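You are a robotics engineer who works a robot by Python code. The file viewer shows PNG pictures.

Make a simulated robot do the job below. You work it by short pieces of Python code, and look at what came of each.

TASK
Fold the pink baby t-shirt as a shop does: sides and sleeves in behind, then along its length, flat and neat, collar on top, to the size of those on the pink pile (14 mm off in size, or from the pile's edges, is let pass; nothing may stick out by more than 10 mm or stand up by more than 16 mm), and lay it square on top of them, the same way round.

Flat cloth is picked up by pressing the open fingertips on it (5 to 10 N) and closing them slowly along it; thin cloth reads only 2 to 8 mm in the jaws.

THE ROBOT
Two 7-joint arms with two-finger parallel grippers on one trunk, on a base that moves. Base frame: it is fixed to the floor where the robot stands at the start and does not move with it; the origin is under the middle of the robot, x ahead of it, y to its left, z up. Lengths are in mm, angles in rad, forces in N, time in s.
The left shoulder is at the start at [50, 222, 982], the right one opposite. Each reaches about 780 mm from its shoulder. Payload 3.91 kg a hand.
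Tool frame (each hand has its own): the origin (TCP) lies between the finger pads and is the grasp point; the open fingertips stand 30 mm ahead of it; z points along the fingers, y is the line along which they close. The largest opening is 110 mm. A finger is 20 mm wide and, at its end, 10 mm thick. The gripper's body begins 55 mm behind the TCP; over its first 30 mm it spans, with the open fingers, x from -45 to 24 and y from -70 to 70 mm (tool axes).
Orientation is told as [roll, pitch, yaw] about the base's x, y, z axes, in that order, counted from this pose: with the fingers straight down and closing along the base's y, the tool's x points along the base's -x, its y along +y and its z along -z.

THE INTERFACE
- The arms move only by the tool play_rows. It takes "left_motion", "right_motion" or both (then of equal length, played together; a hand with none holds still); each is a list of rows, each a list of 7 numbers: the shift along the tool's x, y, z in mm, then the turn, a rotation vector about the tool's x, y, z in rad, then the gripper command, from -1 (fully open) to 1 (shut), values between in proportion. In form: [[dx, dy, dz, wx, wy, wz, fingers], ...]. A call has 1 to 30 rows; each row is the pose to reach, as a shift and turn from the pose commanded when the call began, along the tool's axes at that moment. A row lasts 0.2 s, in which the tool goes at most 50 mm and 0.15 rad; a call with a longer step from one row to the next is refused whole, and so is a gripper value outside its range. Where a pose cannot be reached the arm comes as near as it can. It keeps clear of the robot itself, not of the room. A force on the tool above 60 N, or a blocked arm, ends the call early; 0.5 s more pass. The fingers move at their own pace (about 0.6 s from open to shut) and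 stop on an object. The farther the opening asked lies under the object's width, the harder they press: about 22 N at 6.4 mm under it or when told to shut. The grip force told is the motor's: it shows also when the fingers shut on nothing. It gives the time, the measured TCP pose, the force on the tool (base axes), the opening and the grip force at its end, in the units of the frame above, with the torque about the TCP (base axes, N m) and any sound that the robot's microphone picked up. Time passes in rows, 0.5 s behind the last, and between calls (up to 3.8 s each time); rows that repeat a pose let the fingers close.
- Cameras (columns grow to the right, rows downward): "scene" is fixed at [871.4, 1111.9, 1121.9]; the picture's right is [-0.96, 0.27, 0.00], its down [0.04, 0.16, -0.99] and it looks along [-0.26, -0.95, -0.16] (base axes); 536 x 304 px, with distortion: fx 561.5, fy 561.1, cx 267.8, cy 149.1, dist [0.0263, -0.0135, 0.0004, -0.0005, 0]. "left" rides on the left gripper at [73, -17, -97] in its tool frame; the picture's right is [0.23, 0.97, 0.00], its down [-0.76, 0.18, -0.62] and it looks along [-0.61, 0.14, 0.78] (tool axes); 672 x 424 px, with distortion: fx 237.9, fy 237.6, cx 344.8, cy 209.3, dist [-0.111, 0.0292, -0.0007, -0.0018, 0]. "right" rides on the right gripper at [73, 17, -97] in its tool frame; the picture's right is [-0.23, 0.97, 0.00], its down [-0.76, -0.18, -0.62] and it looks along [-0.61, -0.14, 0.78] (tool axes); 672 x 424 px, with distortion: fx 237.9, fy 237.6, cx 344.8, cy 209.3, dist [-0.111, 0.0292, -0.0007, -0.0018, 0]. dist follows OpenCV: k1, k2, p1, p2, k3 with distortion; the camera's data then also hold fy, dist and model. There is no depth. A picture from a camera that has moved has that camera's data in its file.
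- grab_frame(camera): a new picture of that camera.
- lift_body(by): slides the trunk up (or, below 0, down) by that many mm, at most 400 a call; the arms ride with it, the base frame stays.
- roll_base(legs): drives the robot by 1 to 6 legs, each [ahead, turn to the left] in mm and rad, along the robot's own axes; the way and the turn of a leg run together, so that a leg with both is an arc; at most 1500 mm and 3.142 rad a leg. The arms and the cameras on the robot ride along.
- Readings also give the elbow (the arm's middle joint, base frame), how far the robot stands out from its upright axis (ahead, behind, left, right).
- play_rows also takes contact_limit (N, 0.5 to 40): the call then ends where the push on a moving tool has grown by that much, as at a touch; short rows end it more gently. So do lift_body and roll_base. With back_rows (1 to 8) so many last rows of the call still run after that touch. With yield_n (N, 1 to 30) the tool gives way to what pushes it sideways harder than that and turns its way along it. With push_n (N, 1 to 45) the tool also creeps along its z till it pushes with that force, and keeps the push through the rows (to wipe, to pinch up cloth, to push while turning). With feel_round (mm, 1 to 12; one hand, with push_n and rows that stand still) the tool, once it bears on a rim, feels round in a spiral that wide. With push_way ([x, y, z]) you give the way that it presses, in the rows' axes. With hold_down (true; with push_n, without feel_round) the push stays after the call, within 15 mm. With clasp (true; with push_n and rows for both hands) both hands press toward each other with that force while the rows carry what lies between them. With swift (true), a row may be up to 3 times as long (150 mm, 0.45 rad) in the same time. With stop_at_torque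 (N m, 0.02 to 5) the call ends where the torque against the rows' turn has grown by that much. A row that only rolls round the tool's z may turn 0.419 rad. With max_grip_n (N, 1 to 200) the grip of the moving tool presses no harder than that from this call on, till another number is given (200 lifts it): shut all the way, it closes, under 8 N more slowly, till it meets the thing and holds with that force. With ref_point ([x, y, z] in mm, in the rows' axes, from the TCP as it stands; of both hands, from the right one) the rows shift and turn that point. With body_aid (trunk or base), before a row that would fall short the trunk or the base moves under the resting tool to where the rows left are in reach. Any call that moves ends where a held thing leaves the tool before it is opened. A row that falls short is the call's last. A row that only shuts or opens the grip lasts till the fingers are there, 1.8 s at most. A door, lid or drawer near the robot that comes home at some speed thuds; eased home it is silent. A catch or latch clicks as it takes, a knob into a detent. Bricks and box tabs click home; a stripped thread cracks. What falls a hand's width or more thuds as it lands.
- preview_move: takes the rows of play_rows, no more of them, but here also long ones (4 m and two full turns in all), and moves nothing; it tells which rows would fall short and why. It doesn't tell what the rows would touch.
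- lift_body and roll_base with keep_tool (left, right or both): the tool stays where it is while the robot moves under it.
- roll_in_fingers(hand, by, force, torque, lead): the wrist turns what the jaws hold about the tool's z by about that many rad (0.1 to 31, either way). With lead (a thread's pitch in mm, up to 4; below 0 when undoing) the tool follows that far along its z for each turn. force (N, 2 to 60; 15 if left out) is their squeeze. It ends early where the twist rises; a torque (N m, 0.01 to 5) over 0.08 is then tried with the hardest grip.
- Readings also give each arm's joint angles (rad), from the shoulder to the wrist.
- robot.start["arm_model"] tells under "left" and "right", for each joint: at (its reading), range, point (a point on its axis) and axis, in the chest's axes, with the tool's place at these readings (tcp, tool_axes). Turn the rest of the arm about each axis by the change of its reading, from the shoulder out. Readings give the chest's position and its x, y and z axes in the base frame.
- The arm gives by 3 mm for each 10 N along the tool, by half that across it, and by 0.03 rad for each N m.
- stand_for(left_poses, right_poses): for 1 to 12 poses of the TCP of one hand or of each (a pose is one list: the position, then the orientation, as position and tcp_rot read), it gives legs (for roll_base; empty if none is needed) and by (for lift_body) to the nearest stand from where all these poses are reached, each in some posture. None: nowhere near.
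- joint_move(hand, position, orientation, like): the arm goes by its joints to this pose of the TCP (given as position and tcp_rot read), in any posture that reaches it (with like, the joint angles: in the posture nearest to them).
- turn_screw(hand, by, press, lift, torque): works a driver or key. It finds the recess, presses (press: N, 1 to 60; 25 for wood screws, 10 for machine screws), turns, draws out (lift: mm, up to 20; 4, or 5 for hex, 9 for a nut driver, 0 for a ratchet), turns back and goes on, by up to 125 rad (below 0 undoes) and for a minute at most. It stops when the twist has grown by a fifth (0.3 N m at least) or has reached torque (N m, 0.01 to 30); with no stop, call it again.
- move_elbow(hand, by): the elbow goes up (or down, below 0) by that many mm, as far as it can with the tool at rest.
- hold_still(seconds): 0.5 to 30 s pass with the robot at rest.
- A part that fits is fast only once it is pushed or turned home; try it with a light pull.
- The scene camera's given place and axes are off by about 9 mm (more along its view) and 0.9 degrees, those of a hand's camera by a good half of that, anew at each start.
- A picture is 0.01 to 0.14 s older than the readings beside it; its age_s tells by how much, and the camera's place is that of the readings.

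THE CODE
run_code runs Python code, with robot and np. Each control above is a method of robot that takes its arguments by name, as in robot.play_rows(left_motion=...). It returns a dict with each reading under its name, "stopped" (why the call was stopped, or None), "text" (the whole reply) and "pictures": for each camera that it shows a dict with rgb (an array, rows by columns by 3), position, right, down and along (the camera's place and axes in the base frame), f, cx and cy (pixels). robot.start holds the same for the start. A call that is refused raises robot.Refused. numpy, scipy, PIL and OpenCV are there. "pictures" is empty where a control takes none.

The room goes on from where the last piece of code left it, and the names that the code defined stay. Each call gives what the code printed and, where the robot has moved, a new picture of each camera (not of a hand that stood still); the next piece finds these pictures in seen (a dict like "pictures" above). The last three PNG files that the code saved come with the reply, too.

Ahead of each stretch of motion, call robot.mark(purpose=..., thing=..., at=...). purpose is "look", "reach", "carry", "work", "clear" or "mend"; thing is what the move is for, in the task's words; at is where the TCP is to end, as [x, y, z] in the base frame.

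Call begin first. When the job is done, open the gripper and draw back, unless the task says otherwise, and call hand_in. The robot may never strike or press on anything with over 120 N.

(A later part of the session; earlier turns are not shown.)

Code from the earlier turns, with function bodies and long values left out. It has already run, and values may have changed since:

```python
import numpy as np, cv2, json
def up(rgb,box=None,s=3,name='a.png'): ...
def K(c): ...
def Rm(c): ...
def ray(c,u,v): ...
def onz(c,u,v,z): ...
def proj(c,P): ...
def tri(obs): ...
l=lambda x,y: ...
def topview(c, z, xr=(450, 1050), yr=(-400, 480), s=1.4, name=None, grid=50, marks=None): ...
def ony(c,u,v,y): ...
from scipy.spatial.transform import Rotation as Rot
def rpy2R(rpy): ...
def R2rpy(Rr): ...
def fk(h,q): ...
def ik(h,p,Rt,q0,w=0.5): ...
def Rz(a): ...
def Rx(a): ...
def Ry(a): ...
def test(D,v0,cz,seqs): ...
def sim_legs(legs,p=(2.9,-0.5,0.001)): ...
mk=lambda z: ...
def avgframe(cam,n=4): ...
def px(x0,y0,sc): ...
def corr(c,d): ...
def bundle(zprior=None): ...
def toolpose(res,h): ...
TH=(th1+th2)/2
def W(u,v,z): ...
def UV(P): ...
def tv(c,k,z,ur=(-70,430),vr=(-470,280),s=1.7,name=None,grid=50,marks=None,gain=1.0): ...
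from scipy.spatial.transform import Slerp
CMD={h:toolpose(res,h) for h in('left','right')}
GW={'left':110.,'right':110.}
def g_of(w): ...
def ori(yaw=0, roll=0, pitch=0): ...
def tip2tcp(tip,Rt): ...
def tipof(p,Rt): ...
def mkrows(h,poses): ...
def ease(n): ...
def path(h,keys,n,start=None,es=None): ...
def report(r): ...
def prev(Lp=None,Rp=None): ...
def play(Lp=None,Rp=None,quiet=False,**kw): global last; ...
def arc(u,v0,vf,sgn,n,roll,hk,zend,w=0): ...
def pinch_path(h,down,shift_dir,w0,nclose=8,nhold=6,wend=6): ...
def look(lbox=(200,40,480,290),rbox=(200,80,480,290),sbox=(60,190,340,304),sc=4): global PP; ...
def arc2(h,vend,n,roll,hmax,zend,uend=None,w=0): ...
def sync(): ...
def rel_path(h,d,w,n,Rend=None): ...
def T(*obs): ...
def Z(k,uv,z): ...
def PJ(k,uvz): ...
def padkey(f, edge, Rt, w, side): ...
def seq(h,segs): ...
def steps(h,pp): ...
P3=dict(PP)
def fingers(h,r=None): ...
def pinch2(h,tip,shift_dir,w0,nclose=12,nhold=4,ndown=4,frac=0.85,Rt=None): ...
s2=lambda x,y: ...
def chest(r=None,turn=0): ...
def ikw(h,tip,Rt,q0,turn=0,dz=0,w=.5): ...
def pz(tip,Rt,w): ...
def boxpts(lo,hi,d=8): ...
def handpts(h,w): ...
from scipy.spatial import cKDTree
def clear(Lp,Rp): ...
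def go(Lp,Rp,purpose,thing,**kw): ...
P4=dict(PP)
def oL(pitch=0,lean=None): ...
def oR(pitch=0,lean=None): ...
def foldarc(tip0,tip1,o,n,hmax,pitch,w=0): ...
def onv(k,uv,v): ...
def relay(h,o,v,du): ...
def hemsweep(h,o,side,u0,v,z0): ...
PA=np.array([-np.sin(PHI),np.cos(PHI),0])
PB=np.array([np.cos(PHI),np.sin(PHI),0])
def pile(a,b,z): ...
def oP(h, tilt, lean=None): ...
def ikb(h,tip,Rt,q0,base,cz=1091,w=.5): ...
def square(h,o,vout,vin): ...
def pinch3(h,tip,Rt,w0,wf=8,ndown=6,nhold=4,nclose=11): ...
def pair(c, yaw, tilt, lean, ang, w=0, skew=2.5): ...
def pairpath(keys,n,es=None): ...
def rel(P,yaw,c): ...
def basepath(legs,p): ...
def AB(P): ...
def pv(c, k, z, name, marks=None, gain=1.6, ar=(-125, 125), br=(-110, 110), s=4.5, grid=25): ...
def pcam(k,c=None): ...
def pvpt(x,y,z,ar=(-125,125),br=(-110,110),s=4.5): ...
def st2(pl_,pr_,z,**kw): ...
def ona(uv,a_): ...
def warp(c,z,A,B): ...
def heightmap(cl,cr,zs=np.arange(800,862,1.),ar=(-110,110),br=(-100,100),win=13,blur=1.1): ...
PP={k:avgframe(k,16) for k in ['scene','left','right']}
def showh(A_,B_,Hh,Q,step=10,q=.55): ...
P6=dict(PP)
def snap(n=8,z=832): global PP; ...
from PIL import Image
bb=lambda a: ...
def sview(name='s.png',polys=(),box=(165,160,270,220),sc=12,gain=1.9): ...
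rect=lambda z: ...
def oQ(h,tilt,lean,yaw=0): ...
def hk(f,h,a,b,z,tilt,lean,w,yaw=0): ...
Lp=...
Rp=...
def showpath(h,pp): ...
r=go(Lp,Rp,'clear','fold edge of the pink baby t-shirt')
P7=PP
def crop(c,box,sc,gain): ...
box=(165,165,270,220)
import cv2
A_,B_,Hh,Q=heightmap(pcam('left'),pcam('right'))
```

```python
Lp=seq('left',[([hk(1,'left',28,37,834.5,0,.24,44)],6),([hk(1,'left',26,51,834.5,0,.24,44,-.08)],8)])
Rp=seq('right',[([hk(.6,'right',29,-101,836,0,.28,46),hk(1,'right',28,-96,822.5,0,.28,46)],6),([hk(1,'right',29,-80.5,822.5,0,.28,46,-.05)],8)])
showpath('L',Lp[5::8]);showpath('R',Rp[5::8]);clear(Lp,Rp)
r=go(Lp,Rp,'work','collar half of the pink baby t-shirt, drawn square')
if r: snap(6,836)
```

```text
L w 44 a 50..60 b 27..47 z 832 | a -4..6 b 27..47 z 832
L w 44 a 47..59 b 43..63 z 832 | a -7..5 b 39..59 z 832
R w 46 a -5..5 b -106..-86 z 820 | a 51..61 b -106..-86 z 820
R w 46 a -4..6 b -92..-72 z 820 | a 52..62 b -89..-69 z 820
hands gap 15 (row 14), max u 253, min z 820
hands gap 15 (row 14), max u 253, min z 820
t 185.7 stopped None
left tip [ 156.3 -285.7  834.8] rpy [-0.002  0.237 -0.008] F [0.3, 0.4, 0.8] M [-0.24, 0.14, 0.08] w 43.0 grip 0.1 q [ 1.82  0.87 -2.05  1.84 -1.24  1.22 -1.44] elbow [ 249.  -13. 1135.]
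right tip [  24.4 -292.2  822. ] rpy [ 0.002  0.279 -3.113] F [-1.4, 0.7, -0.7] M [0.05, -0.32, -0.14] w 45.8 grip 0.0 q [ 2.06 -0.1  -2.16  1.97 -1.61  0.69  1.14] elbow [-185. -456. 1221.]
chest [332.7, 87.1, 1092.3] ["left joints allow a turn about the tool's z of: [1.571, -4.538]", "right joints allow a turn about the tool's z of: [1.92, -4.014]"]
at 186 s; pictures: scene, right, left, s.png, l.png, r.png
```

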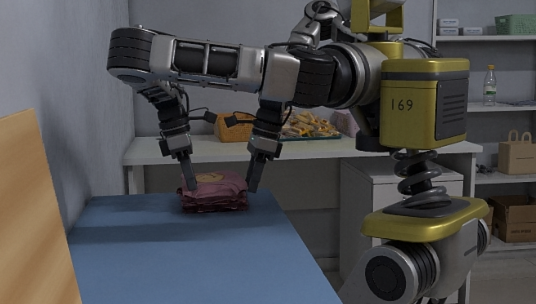

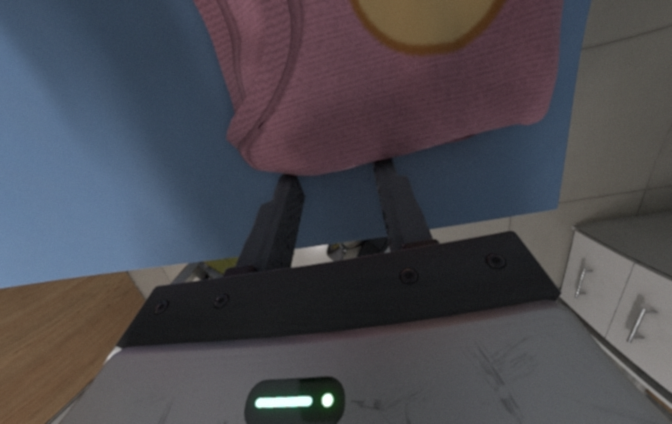

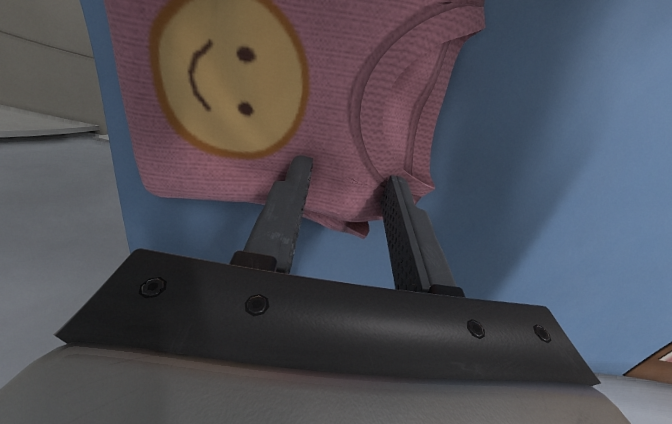

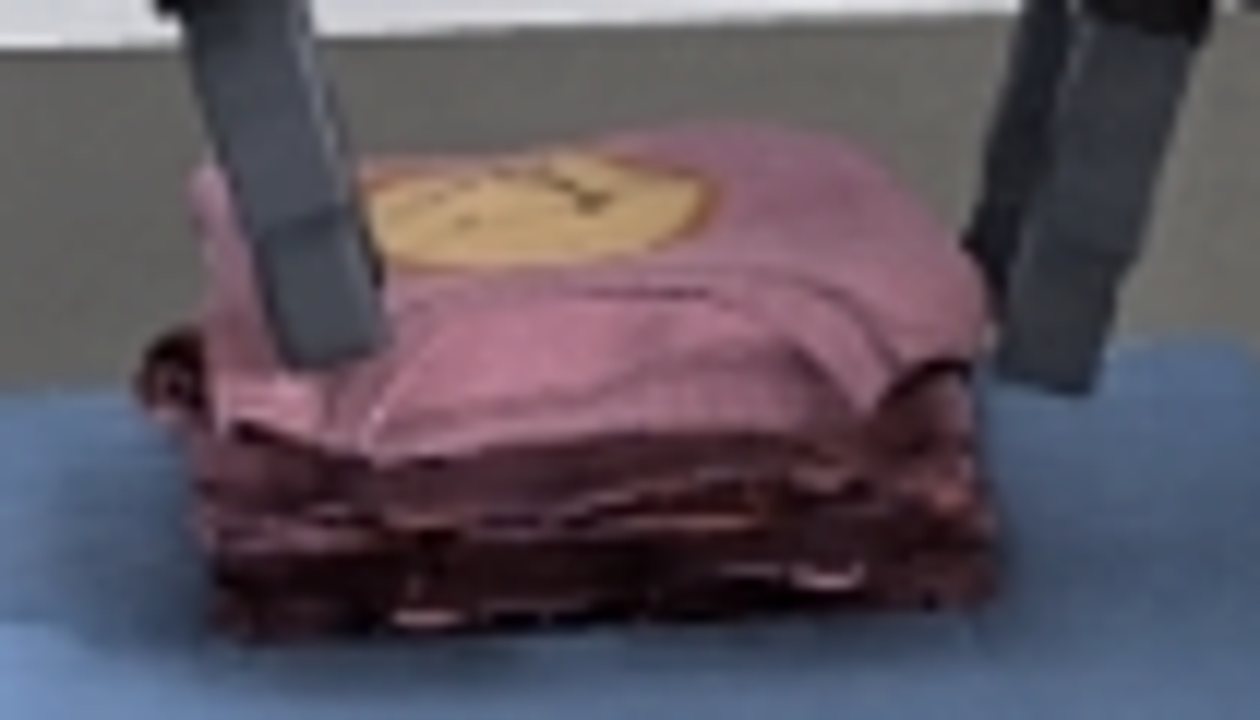

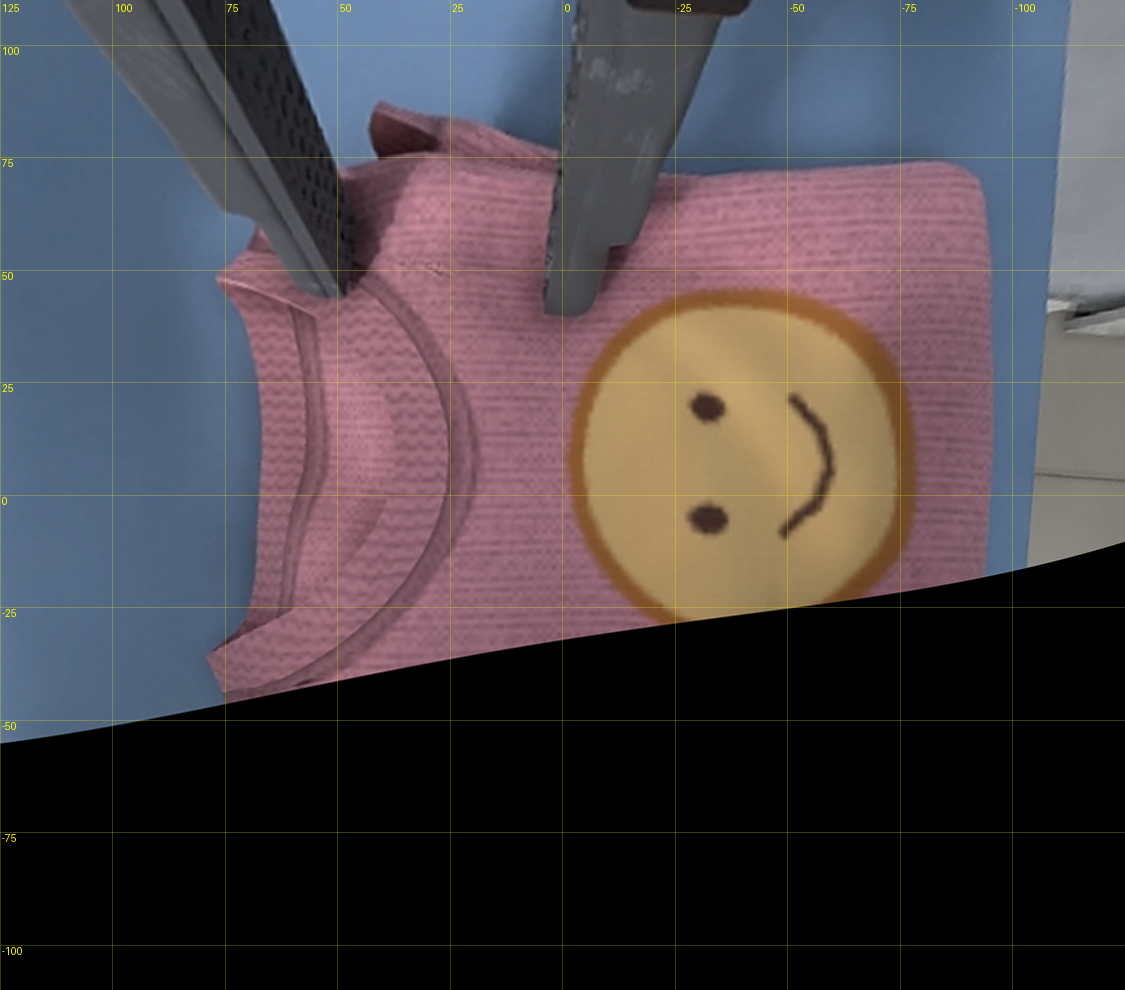

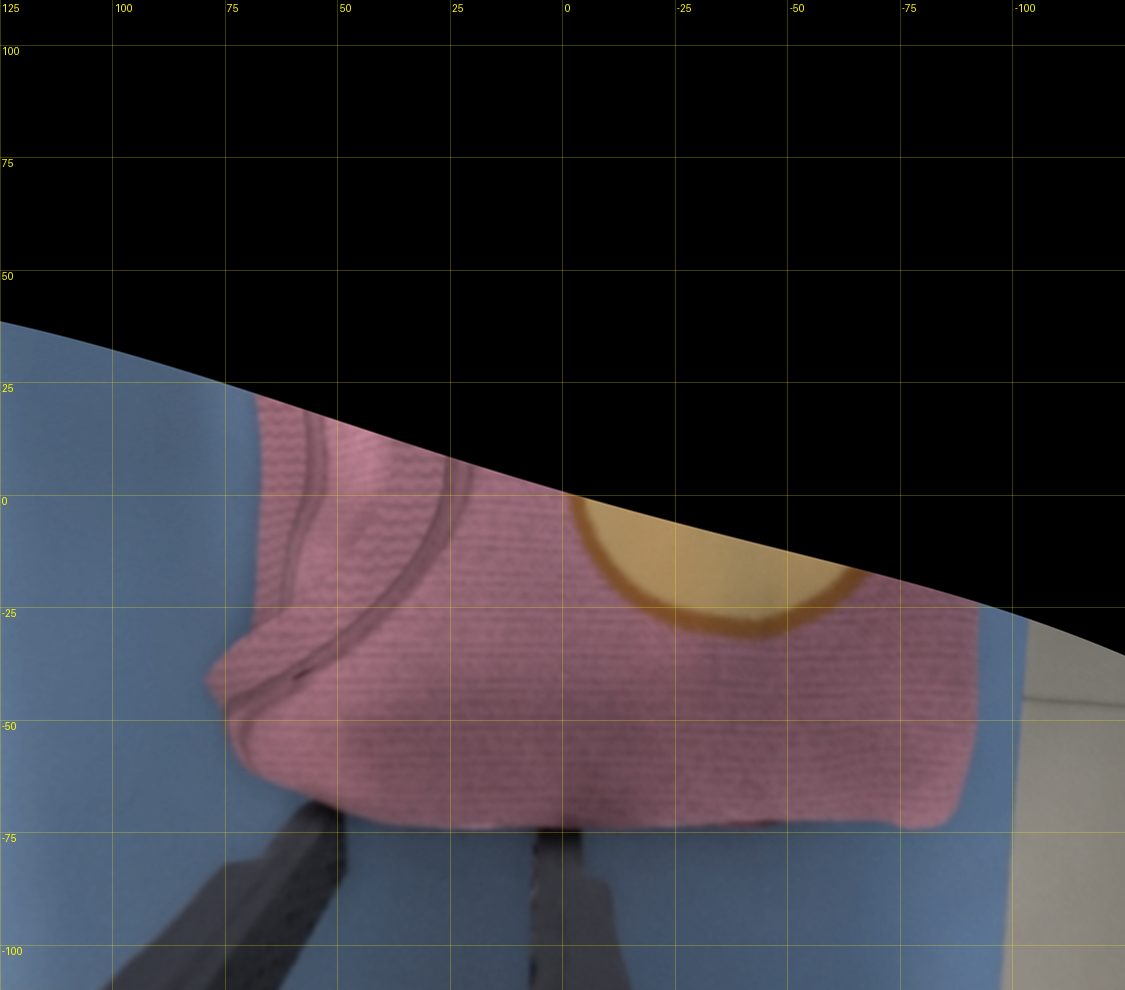

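```python
P8=PP
Lp=seq('left',[([hk(.35,'left',26,52,852,0,.22,42,-.08),hk(.7,'left',22,85,862,0,.14,30,-.1),hk(1,'left',20,108,850,0,.08,24,-.12)],9)])
r=go(Lp,None,'reach','hem corner of the pink baby t-shirt')
if r:
    PP={k:avgframe(k,6) for k in ['scene','left','right']};P9=PP
    print(pcam('left')['position'])
    sview(gain=2.2);pv(PP['left'],'left',828,'l.png',ar=(-135,115),br=(-90,130),gain=1.7);pv(PP['right'],'right',832,'r.png',ar=(-135,115),gain=1.9)
```

```text
hands gap 16 (row 1), max u 271, min z 820
t 188.1 stopped None
left tip [ 213.2 -286.7  849.7] rpy [ 0.     0.084 -0.043] F [-1.0, 1.8, -1.3] M [-0.49, -0.22, 0.24] w 23.2 grip 0.1 q [ 1.89  0.88 -2.08  1.77 -1.33  1.28 -1.51] elbow [ 248.  -10. 1147.]
right tip [  24.5 -292.3  822. ] rpy [ 0.002  0.279 -3.113] F [-1.4, 0.7, -0.7] M [0.03, -0.32, -0.16] w 45.8 grip 0.1 q [ 2.06 -0.09 -2.16  1.97 -1.61  0.69  1.14] elbow [-185. -456. 1221.]
chest [332.8, 87.0, 1092.0] ["left joints allow a turn about the tool's z of: [1.396, -4.538]"]
[ 46.9456858    9.70727697 972.20781241]
at 188 s; pictures: scene, left, s.png, l.png, r.png
```

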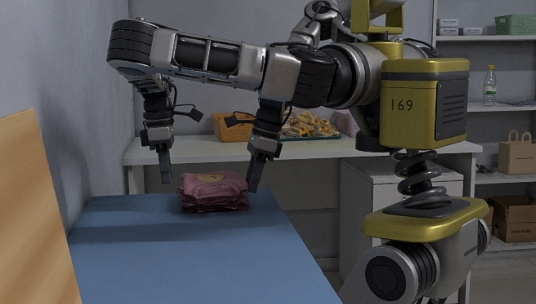

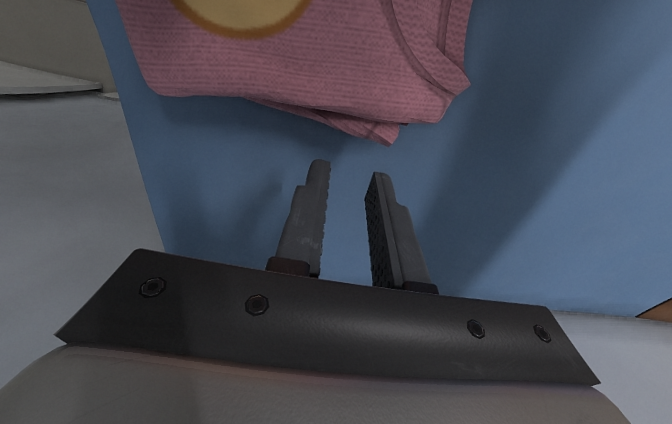

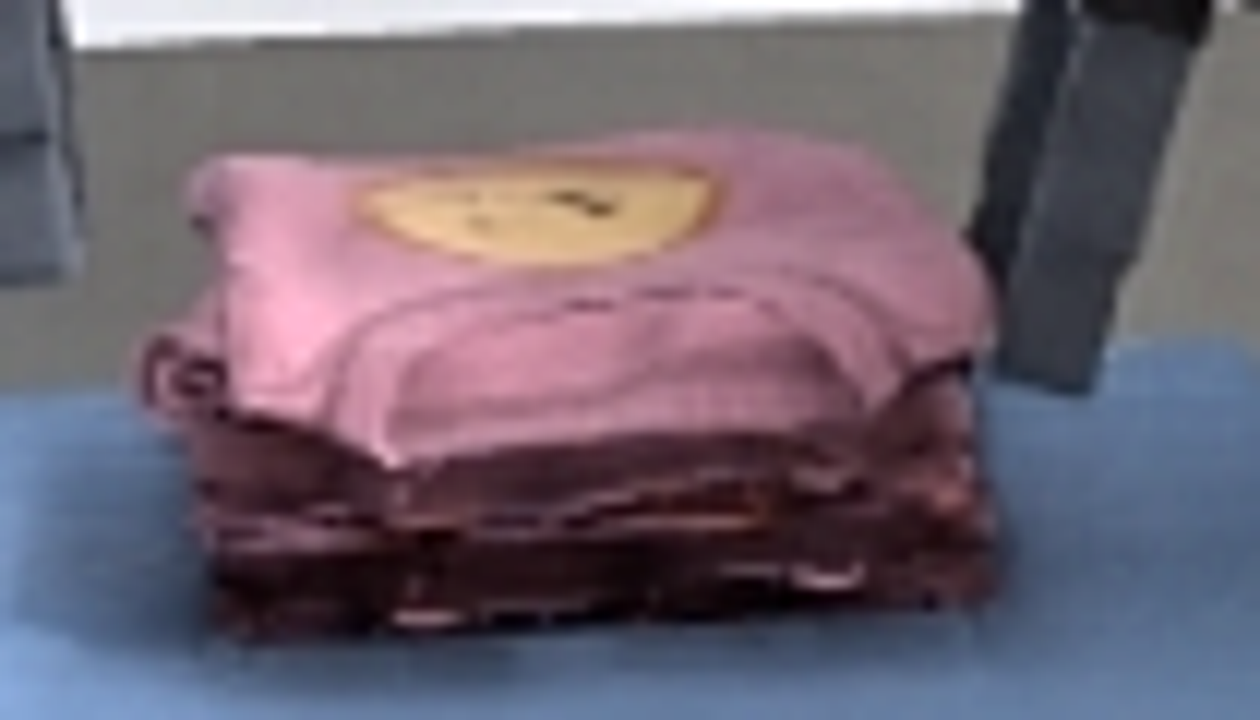

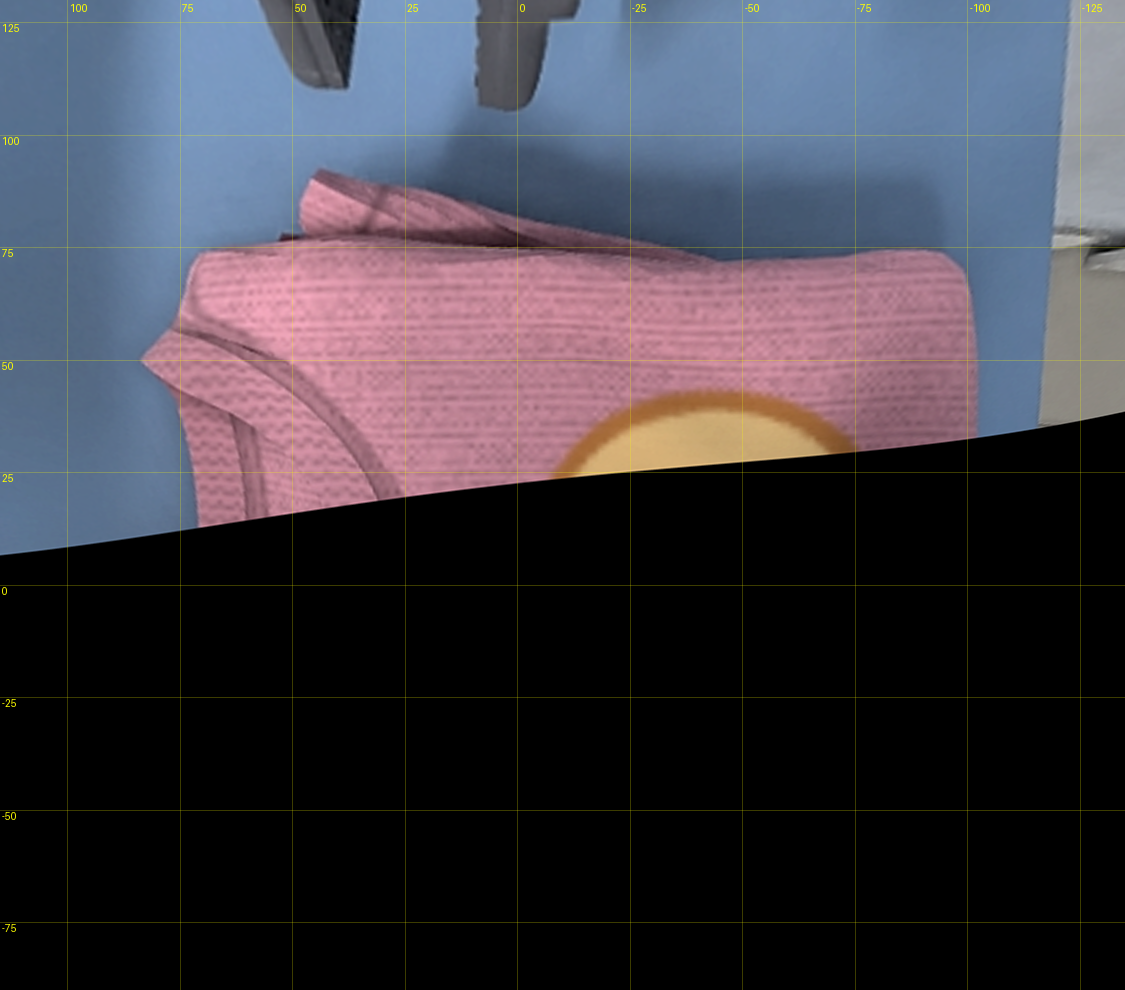

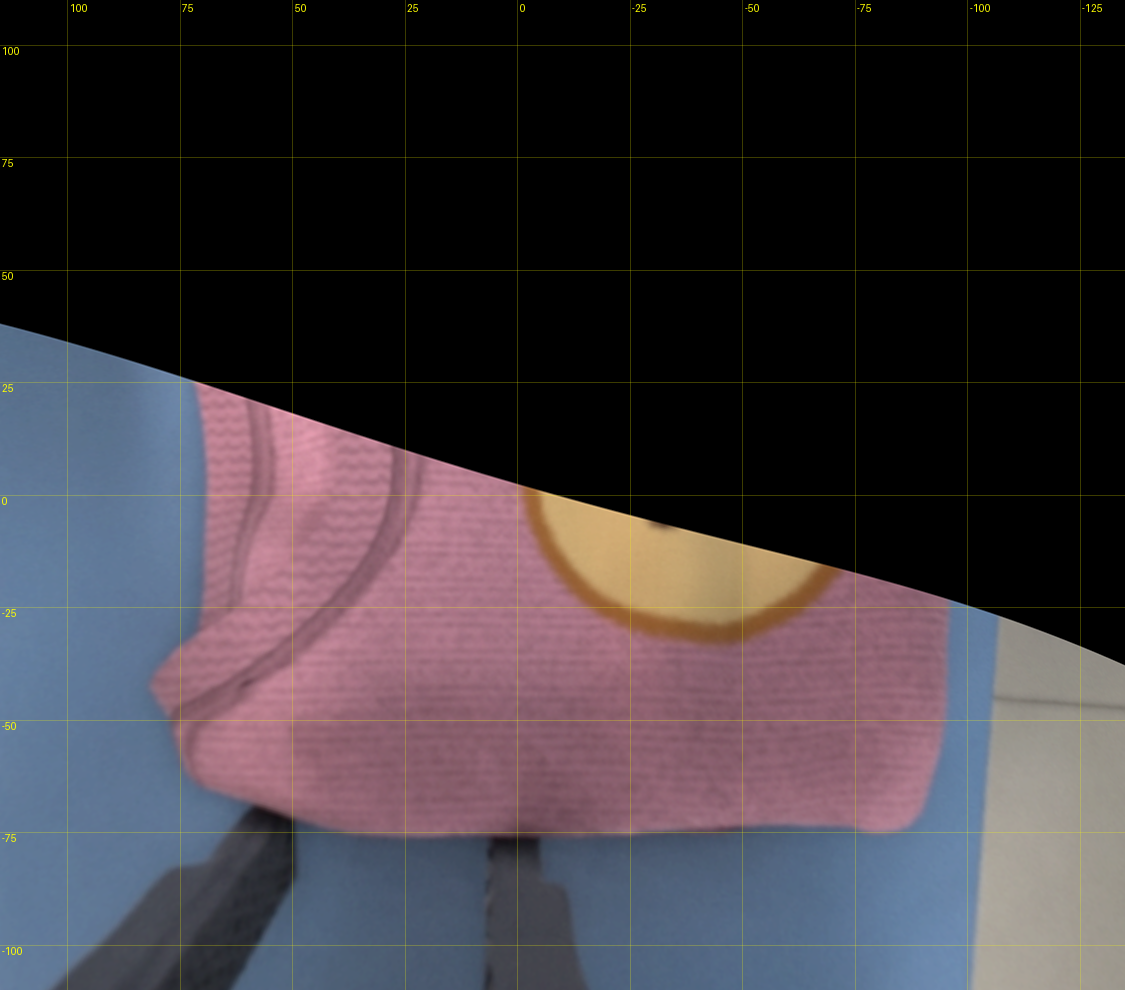

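```python
Lp=seq('left',[([hk(.5,'left',21,107,829,0,.16,22,-.1),hk(1,'left',22,99,823,0,.24,20,-.08)],4),([hk(1,'left',23,81.5,823.5,0,.3,20,0)],7),
   ([hk(1,'left',23,83,825,0,.34,20,0)],4),([hk(1,'left',22,97,828,0,.3,20,-.04)],7),([hk(1,'left',18,100,852,0,.22,20,-.04)],4)])
Rp=seq('right',[([hk(1,'right',29,-85,838,0,.28,44,-.04)],4),([hk(.45,'right',29,-70,855,0,.29,34),hk(1,'right',29,-37,851,0,.3,24)],7),
   ([hk(1,'right',29,-32,836,0,.3,24)],4),([hk(1,'right',30,-20.5,836,0,.3,24,-.06)],7),([hk(1,'right',29,-21,853,0,.32,24,-.06)],4)])
showpath('L',[Lp[i] for i in(3,10,14,21)]);showpath('R',[Rp[i] for i in(3,4,5,6,10,14,21)])
def gaps(Lp,Rp):
    return [int(cKDTree(handpts('left',w)@A.T+p).query(handpts('right',x)@B.T+q)[0].min()) for (p,A,w),(q,B,x) in zip(Lp,Rp)]
g=gaps(Lp,Rp);print(g)
r=go(Lp,Rp,'work','hem corner and collar half of the pink baby t-shirt, squared') if min(g)>=10 else None
def look2(z=832,n=6,ar=(-135,115)):
    global PP
    PP={k:avgframe(k,n) for k in ['scene','left','right']}
    print([pcam(k)['position'][[1,0,2]].round() for k in('left','right')])
    sview(gain=2.2);pv(PP['left'],'left',z,'l.png',ar=ar,gain=1.7);pv(PP['right'],'right',z,'r.png',ar=ar,gain=1.9)
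if r: look2(830)
```

```text
L w 20 a 31..43 b 90..110 z 821 | a 1..13 b 88..108 z 821
L w 20 a 33..43 b 72..91 z 820 | a 3..13 b 72..91 z 820
L w 20 a 33..43 b 74..92 z 822 | a 3..13 b 74..92 z 822
L w 20 a 32..42 b 88..107 z 825 | a 2..12 b 87..106 z 825
R w 44 a -3..7 b -96..-76 z 835 | a 51..61 b -94..-74 z 835
R w 43 a -3..8 b -94..-75 z 838 | a 50..61 b -93..-73 z 838
R w 40 a -1..9 b -90..-70 z 846 | a 49..59 b -89..-69 z 846
R w 35 a 1..11 b -82..-63 z 852 | a 47..57 b -82..-63 z 852
R w 24 a 7..17 b -47..-27 z 848 | a 41..51 b -47..-27 z 848
R w 24 a 7..17 b -42..-22 z 833 | a 41..51 b -42..-22 z 833
R w 24 a 8..19 b -31..-12 z 833 | a 41..52 b -29..-10 z 833
[47, 57, 64, 66, 65, 63, 58, 48, 36, 26, 21, 21, 20, 18, 18, 17, 17, 16, 15, 15, 14, 14, 13, 11, 10, 9]
at 188 s; pictures: none, as the robot has not moved
```

```python
Lp=seq('left',[([hk(.5,'left',21,107,829,0,.16,22,-.1),hk(1,'left',22,99,823,0,.24,20,-.08)],4),([hk(1,'left',23,81.5,823.5,0,.3,20,0)],7),
   ([hk(1,'left',23,83,825,0,.34,20,0)],4),([hk(1,'left',22,97,828,0,.3,20,-.04)],7),([hk(1,'left',18,101,852,0,.26,20,-.04)],4)])
g=gaps(Lp,Rp);print(g)
r=go(Lp,Rp,'work','hem corner and collar half of the pink baby t-shirt, squared') if min(g)>=10 else None
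if r: look2(830)
```

```text
[47, 57, 64, 66, 65, 63, 58, 48, 36, 26, 21, 21, 20, 18, 18, 17, 17, 16, 15, 15, 14, 14, 14, 14, 14, 14]
hands gap 14 (row 23), max u 314, min z 821
t 193.7 stopped None
left tip [ 206.9 -289.9  851.9] rpy [0.004 0.262 0.039] F [-0.9, 0.9, -0.2] M [-0.37, -0.25, 0.03] w 20.2 grip 0.1 q [ 1.83  0.89 -2.02  1.65 -1.15  1.31 -1.58] elbow [ 249.   -9. 1135.]
right tip [  84.1 -287.9  852.8] rpy [ 0.002  0.316 -3.125] F [0.2, 0.2, 0.0] M [0.1, -0.05, -0.17] w 22.7 grip 0.1 q [ 2.04 -0.15 -2.07  1.75 -1.44  0.77  0.95] elbow [-173. -444. 1215.]
chest [332.7, 86.9, 1091.7] ["left joints allow a turn about the tool's z of: [1.396, -4.712]", "right joints allow a turn about the tool's z of: [2.094, -3.84]"]
[array([  0.,  64., 983.]), array([  7.,   7., 995.])]
at 194 s; pictures: scene, right, left, s.png, l.png, r.png
```

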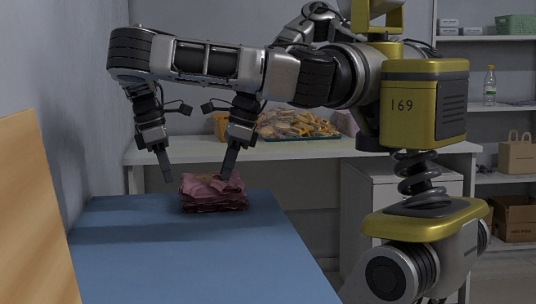

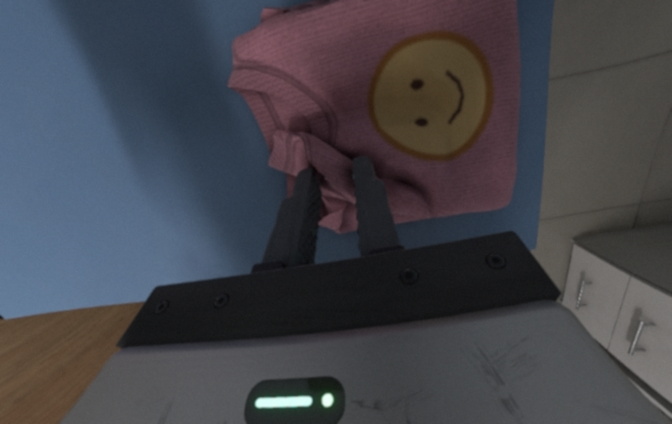

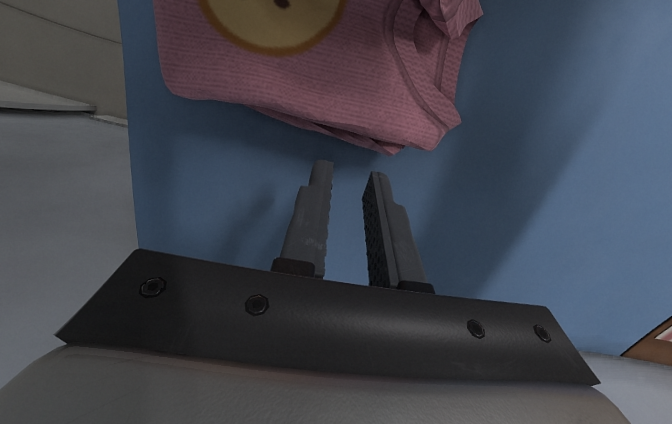

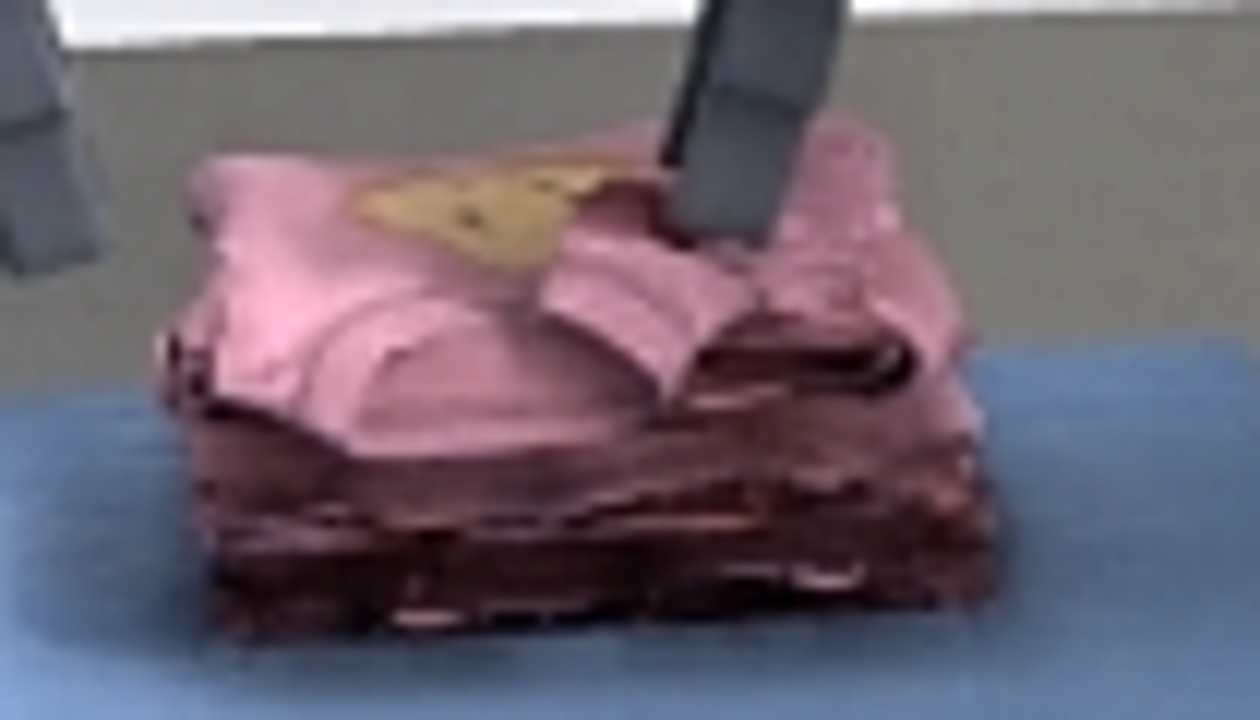

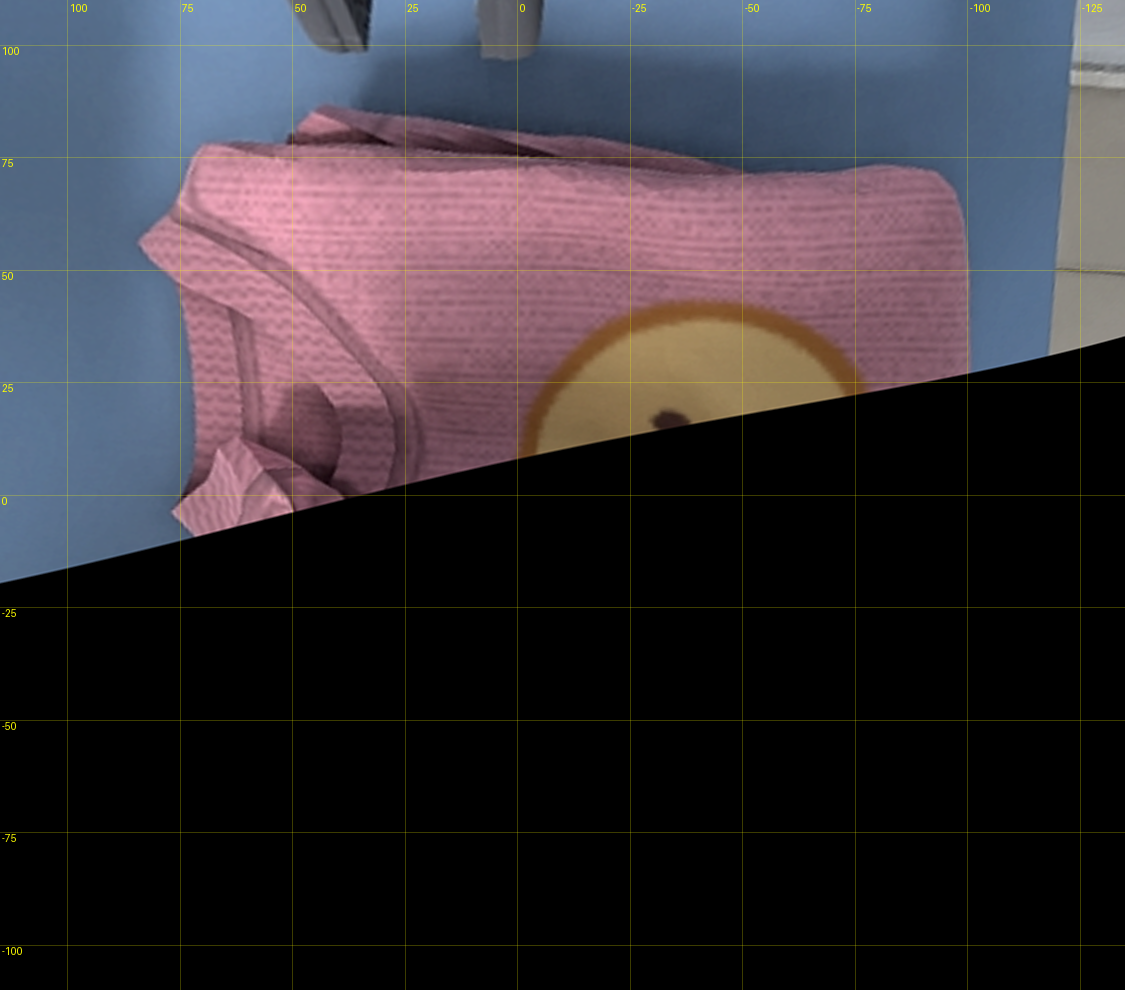

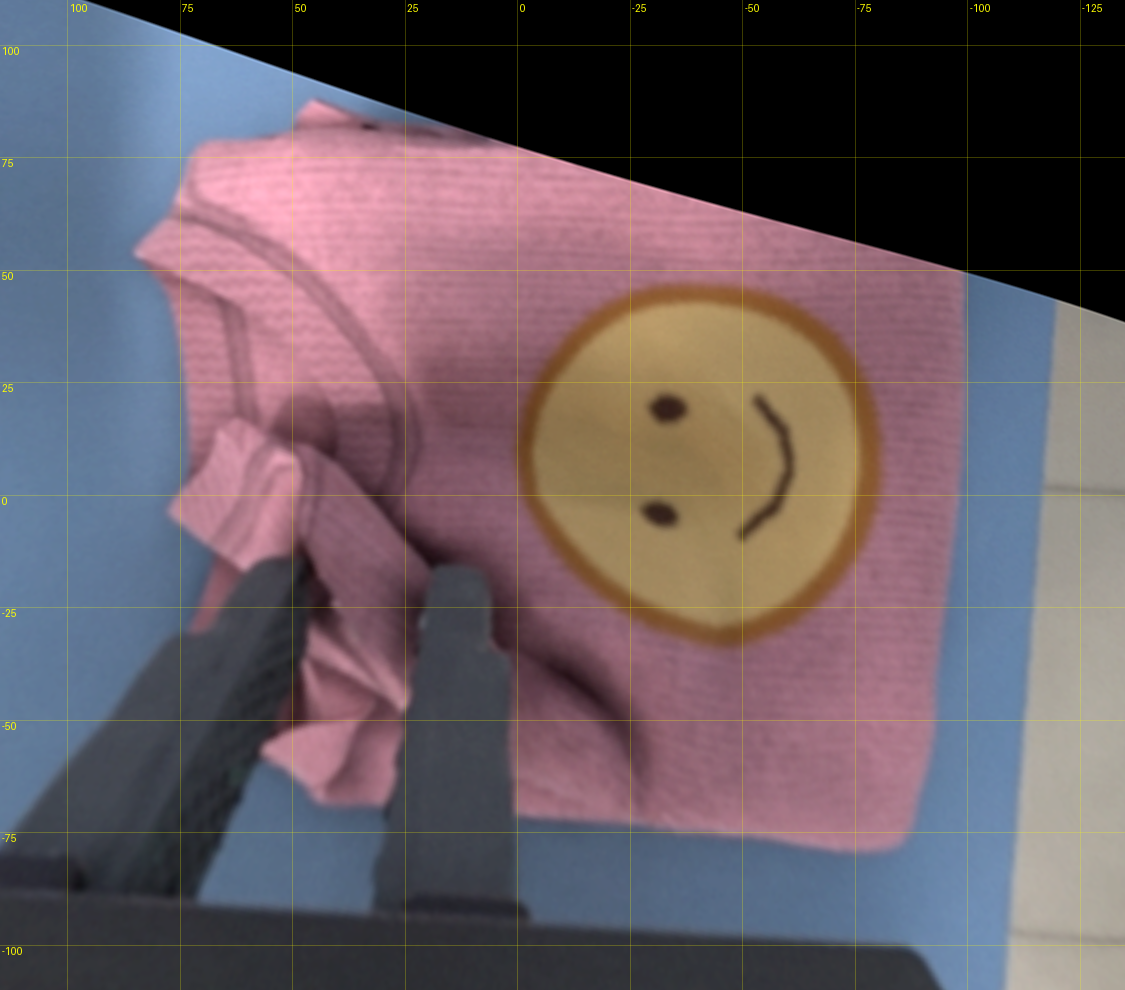

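```python
PP={k:avgframe(k,12) for k in ['scene','left','right']};P10=PP
up(np.clip((PP['right']['rgb']-15)*2.6,0,255),(230,90,460,260),6,'r.png')
up(np.clip((PP['left']['rgb']-10)*2.2,0,255),(340,0,520,110),7,'l.png')
sview(gain=2.0,box=(200,165,262,210),sc=20)
for nm,pl_,pr_ in (('near collar pt',(171,511),(168,510)),('band top',(218,448),(218,428)),('peak',(243,438),(240,417)),('far collar pt',(138,242),(133,252)),('far shoulder',(200,145),(200,143)),('hem far',(318,106),(314,99)),('eye far',(671,421),(668,408)),('neck low',(423,440),(422,435))):
    print(nm,*[np.round(x,1).tolist() for x in st2(pl_,pr_,830,ar=(-135,115))])
```

```text
near collar pt [77.1, -3.4, 830.5] [[0.5, 0.2], [0.5, -0.1]]
band top [62.2, 14.3, 841.0] [[0.7, 0.2], [0.6, -0.1]]
peak [57.2, 16.5, 841.4] [[1.2, 0.4], [1.1, -0.1]]
far collar pt [88.5, 55.9, 823.0] [[0.4, 0.2], [0.4, -0.0]]
far shoulder [70.0, 77.7, 831.2] [[0.1, 0.0], [0.1, 0.0]]
hem far [43.8, 86.0, 833.7] [[0.8, 0.3], [0.9, -0.0]]
eye far [-32.0, 18.8, 837.3] [[0.8, 0.3], [0.7, -0.2]]
neck low [20.8, 13.2, 832.8] [[0.3, 0.1], [0.3, -0.0]]
at 194 s; pictures: r.png, l.png, s.png
```

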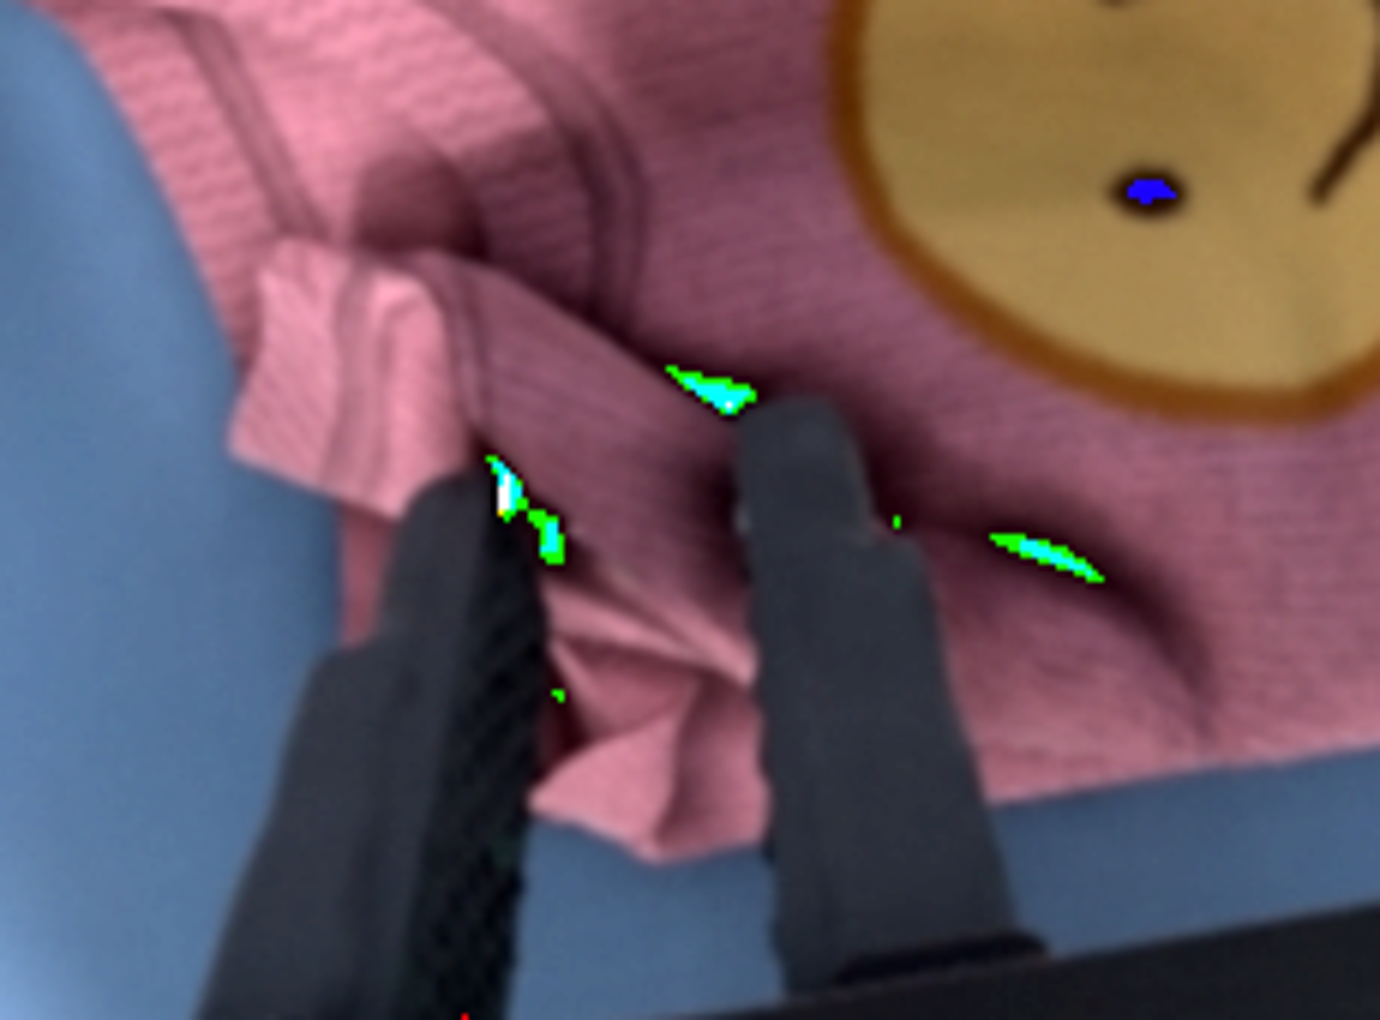

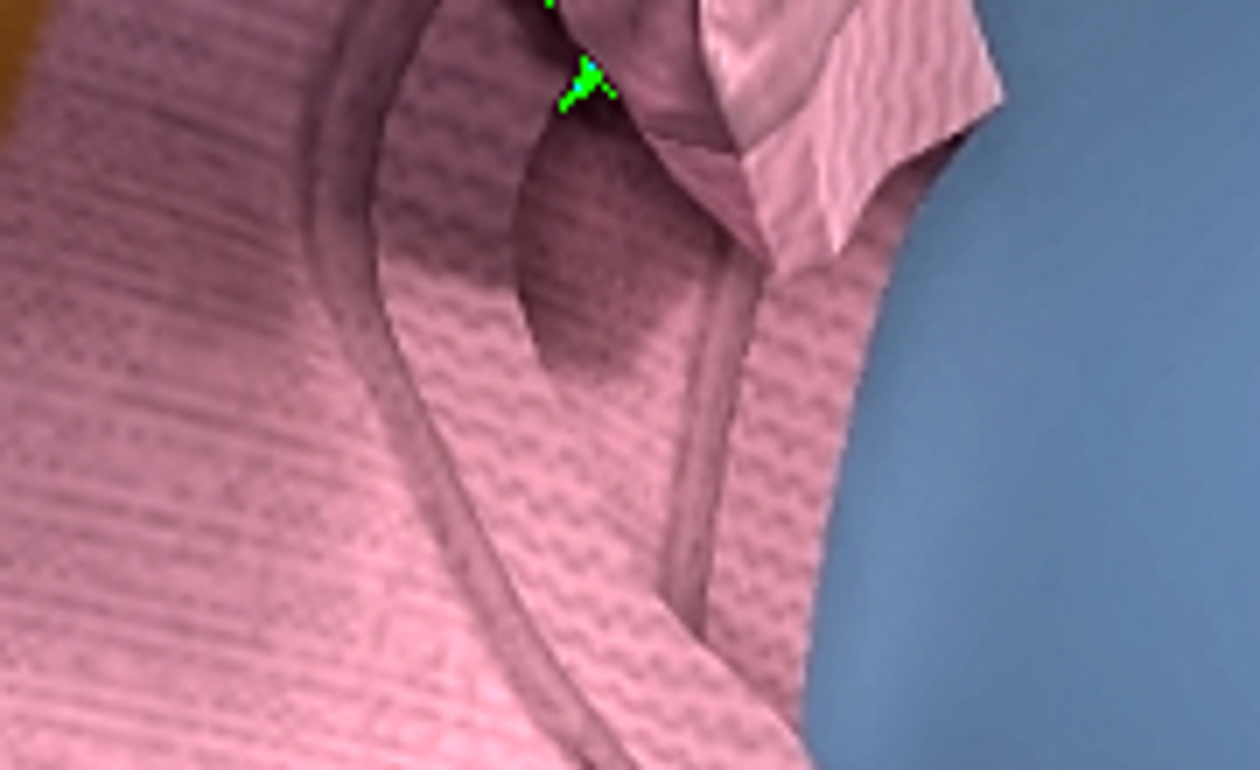

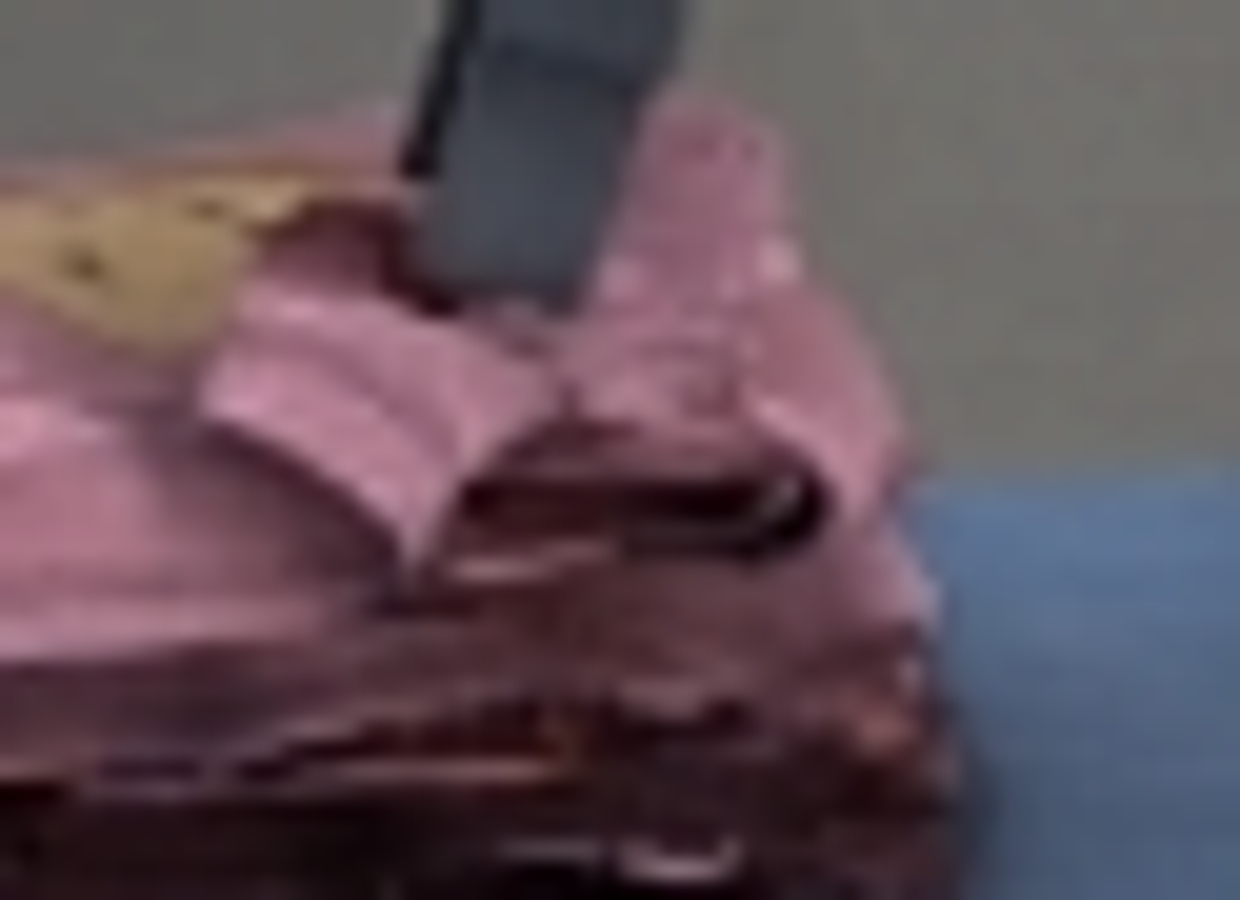

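```python
def oN(psi,tilt,roll=0):
    d=-np.sin(psi)*PA+np.cos(psi)*PB;x=np.cos(psi)*PA+np.sin(psi)*PB
    z=np.sin(tilt)*d-np.cos(tilt)*np.array([0,0,1.]);return Rz(TH)@np.c_[x,np.cross(z,x),z]@Ry(roll)
Rp=seq('right',[([hk(.2,'right',29,-24,870,0,.33,24,-.06),(.55,pile(42,-48,886),Slerp([0,1],Rot.from_matrix([oQ('right',0,.33,-.06),oN(.5,.75)]))(.45).as_matrix(),26),(1,pile(62,-62,866),oN(.5,.75),28)],18)])
Lp=seq('left',[([hk(.3,'left',18,101,862,0,.27,20,-.04),hk(.6,'left',22,85,874,0,.26,26,-.03),hk(1,'left',25,42,868,0,.24,34,0)],18)])
steps('right',Rp);g=gaps(Lp,Rp);print(g);showpath('R',Rp[::3]+Rp[-1:])
print(robot.preview_move(left_motion=mkrows('left',Lp),right_motion=mkrows('right',Rp))['text'])
print(np.round(Rot.from_matrix(CMD['right'][1].T@Rp[-1][1]).as_rotvec(),2), max(Rot.from_matrix(a[1].T@b[1]).magnitude() for a,b in zip(Rp,Rp[1:])))
```

```text
[14, 15, 17, 19, 22, 26, 32, 39, 51, 65, 77, 76, 77, 80, 82, 77, 73, 72]
R w 24 a 6..18 b -32..-12 z 851 | a 40..52 b -30..-10 z 851
R w 24 a 6..18 b -33..-14 z 862 | a 40..51 b -31..-12 z 862
R w 25 a 9..22 b -40..-20 z 877 | a 43..56 b -43..-24 z 872
R w 26 a 19..37 b -53..-33 z 888 | a 49..68 b -66..-46 z 874
R w 27 a 32..52 b -57..-38 z 886 | a 54..75 b -78..-59 z 865
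R w 28 a 42..63 b -58..-41 z 878 | a 57..78 b -82..-65 z 853
R w 28 a 45..66 b -58..-42 z 876 | a 58..79 b -82..-66 z 850
every row is in reach
[-0.48  0.15 -1.16] 0.1347229047163653
at 194 s; pictures: scene
```

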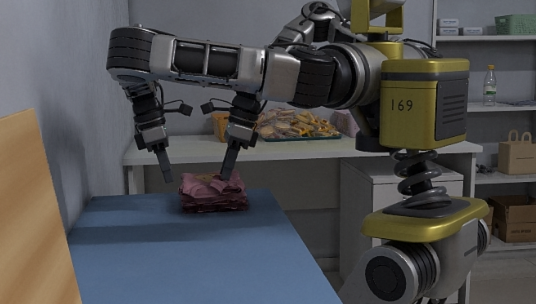

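```python
r=go(Lp,Rp,'mend','near shoulder of the pink baby t-shirt')
if r:
    look2(838,8);P11=PP
    up(np.clip(PP['right']['rgb']*2.0,0,255),(200,20,500,260),5,'r.png')
```

```text
hands gap 15 (row 1), max u 311, min z 846
t 197.8 stopped None
left tip [ 146.9 -287.1  868. ] rpy [0.002 0.241 0.076] F [0.4, 0.8, -1.8] M [-0.18, -0.14, 0.13] w 32.2 grip 0.0 q [ 1.92  0.88 -2.04  1.88 -1.18  1.25 -1.32] elbow [ 246.   -8. 1152.]
right tip [  40.5 -258.2  865.5] rpy [ 0.747 -0.    -1.996] F [-1.5, 2.7, 0.5] M [-0.18, -0.05, -0.28] w 28.8 grip 0.0 q [ 2.01 -0.27 -1.99  2.16 -2.23  1.25  0.66] elbow [-149. -417. 1205.]
chest [332.7, 87.0, 1091.3] ["left joints allow a turn about the tool's z of: [1.745, -4.538]", "right joints allow a turn about the tool's z of: [3.142, -0.698]"]
[array([  7.,   2., 998.]), array([159., -90., 972.])]
at 198 s; pictures: scene, right, left, s.png, l.png, r.png
```

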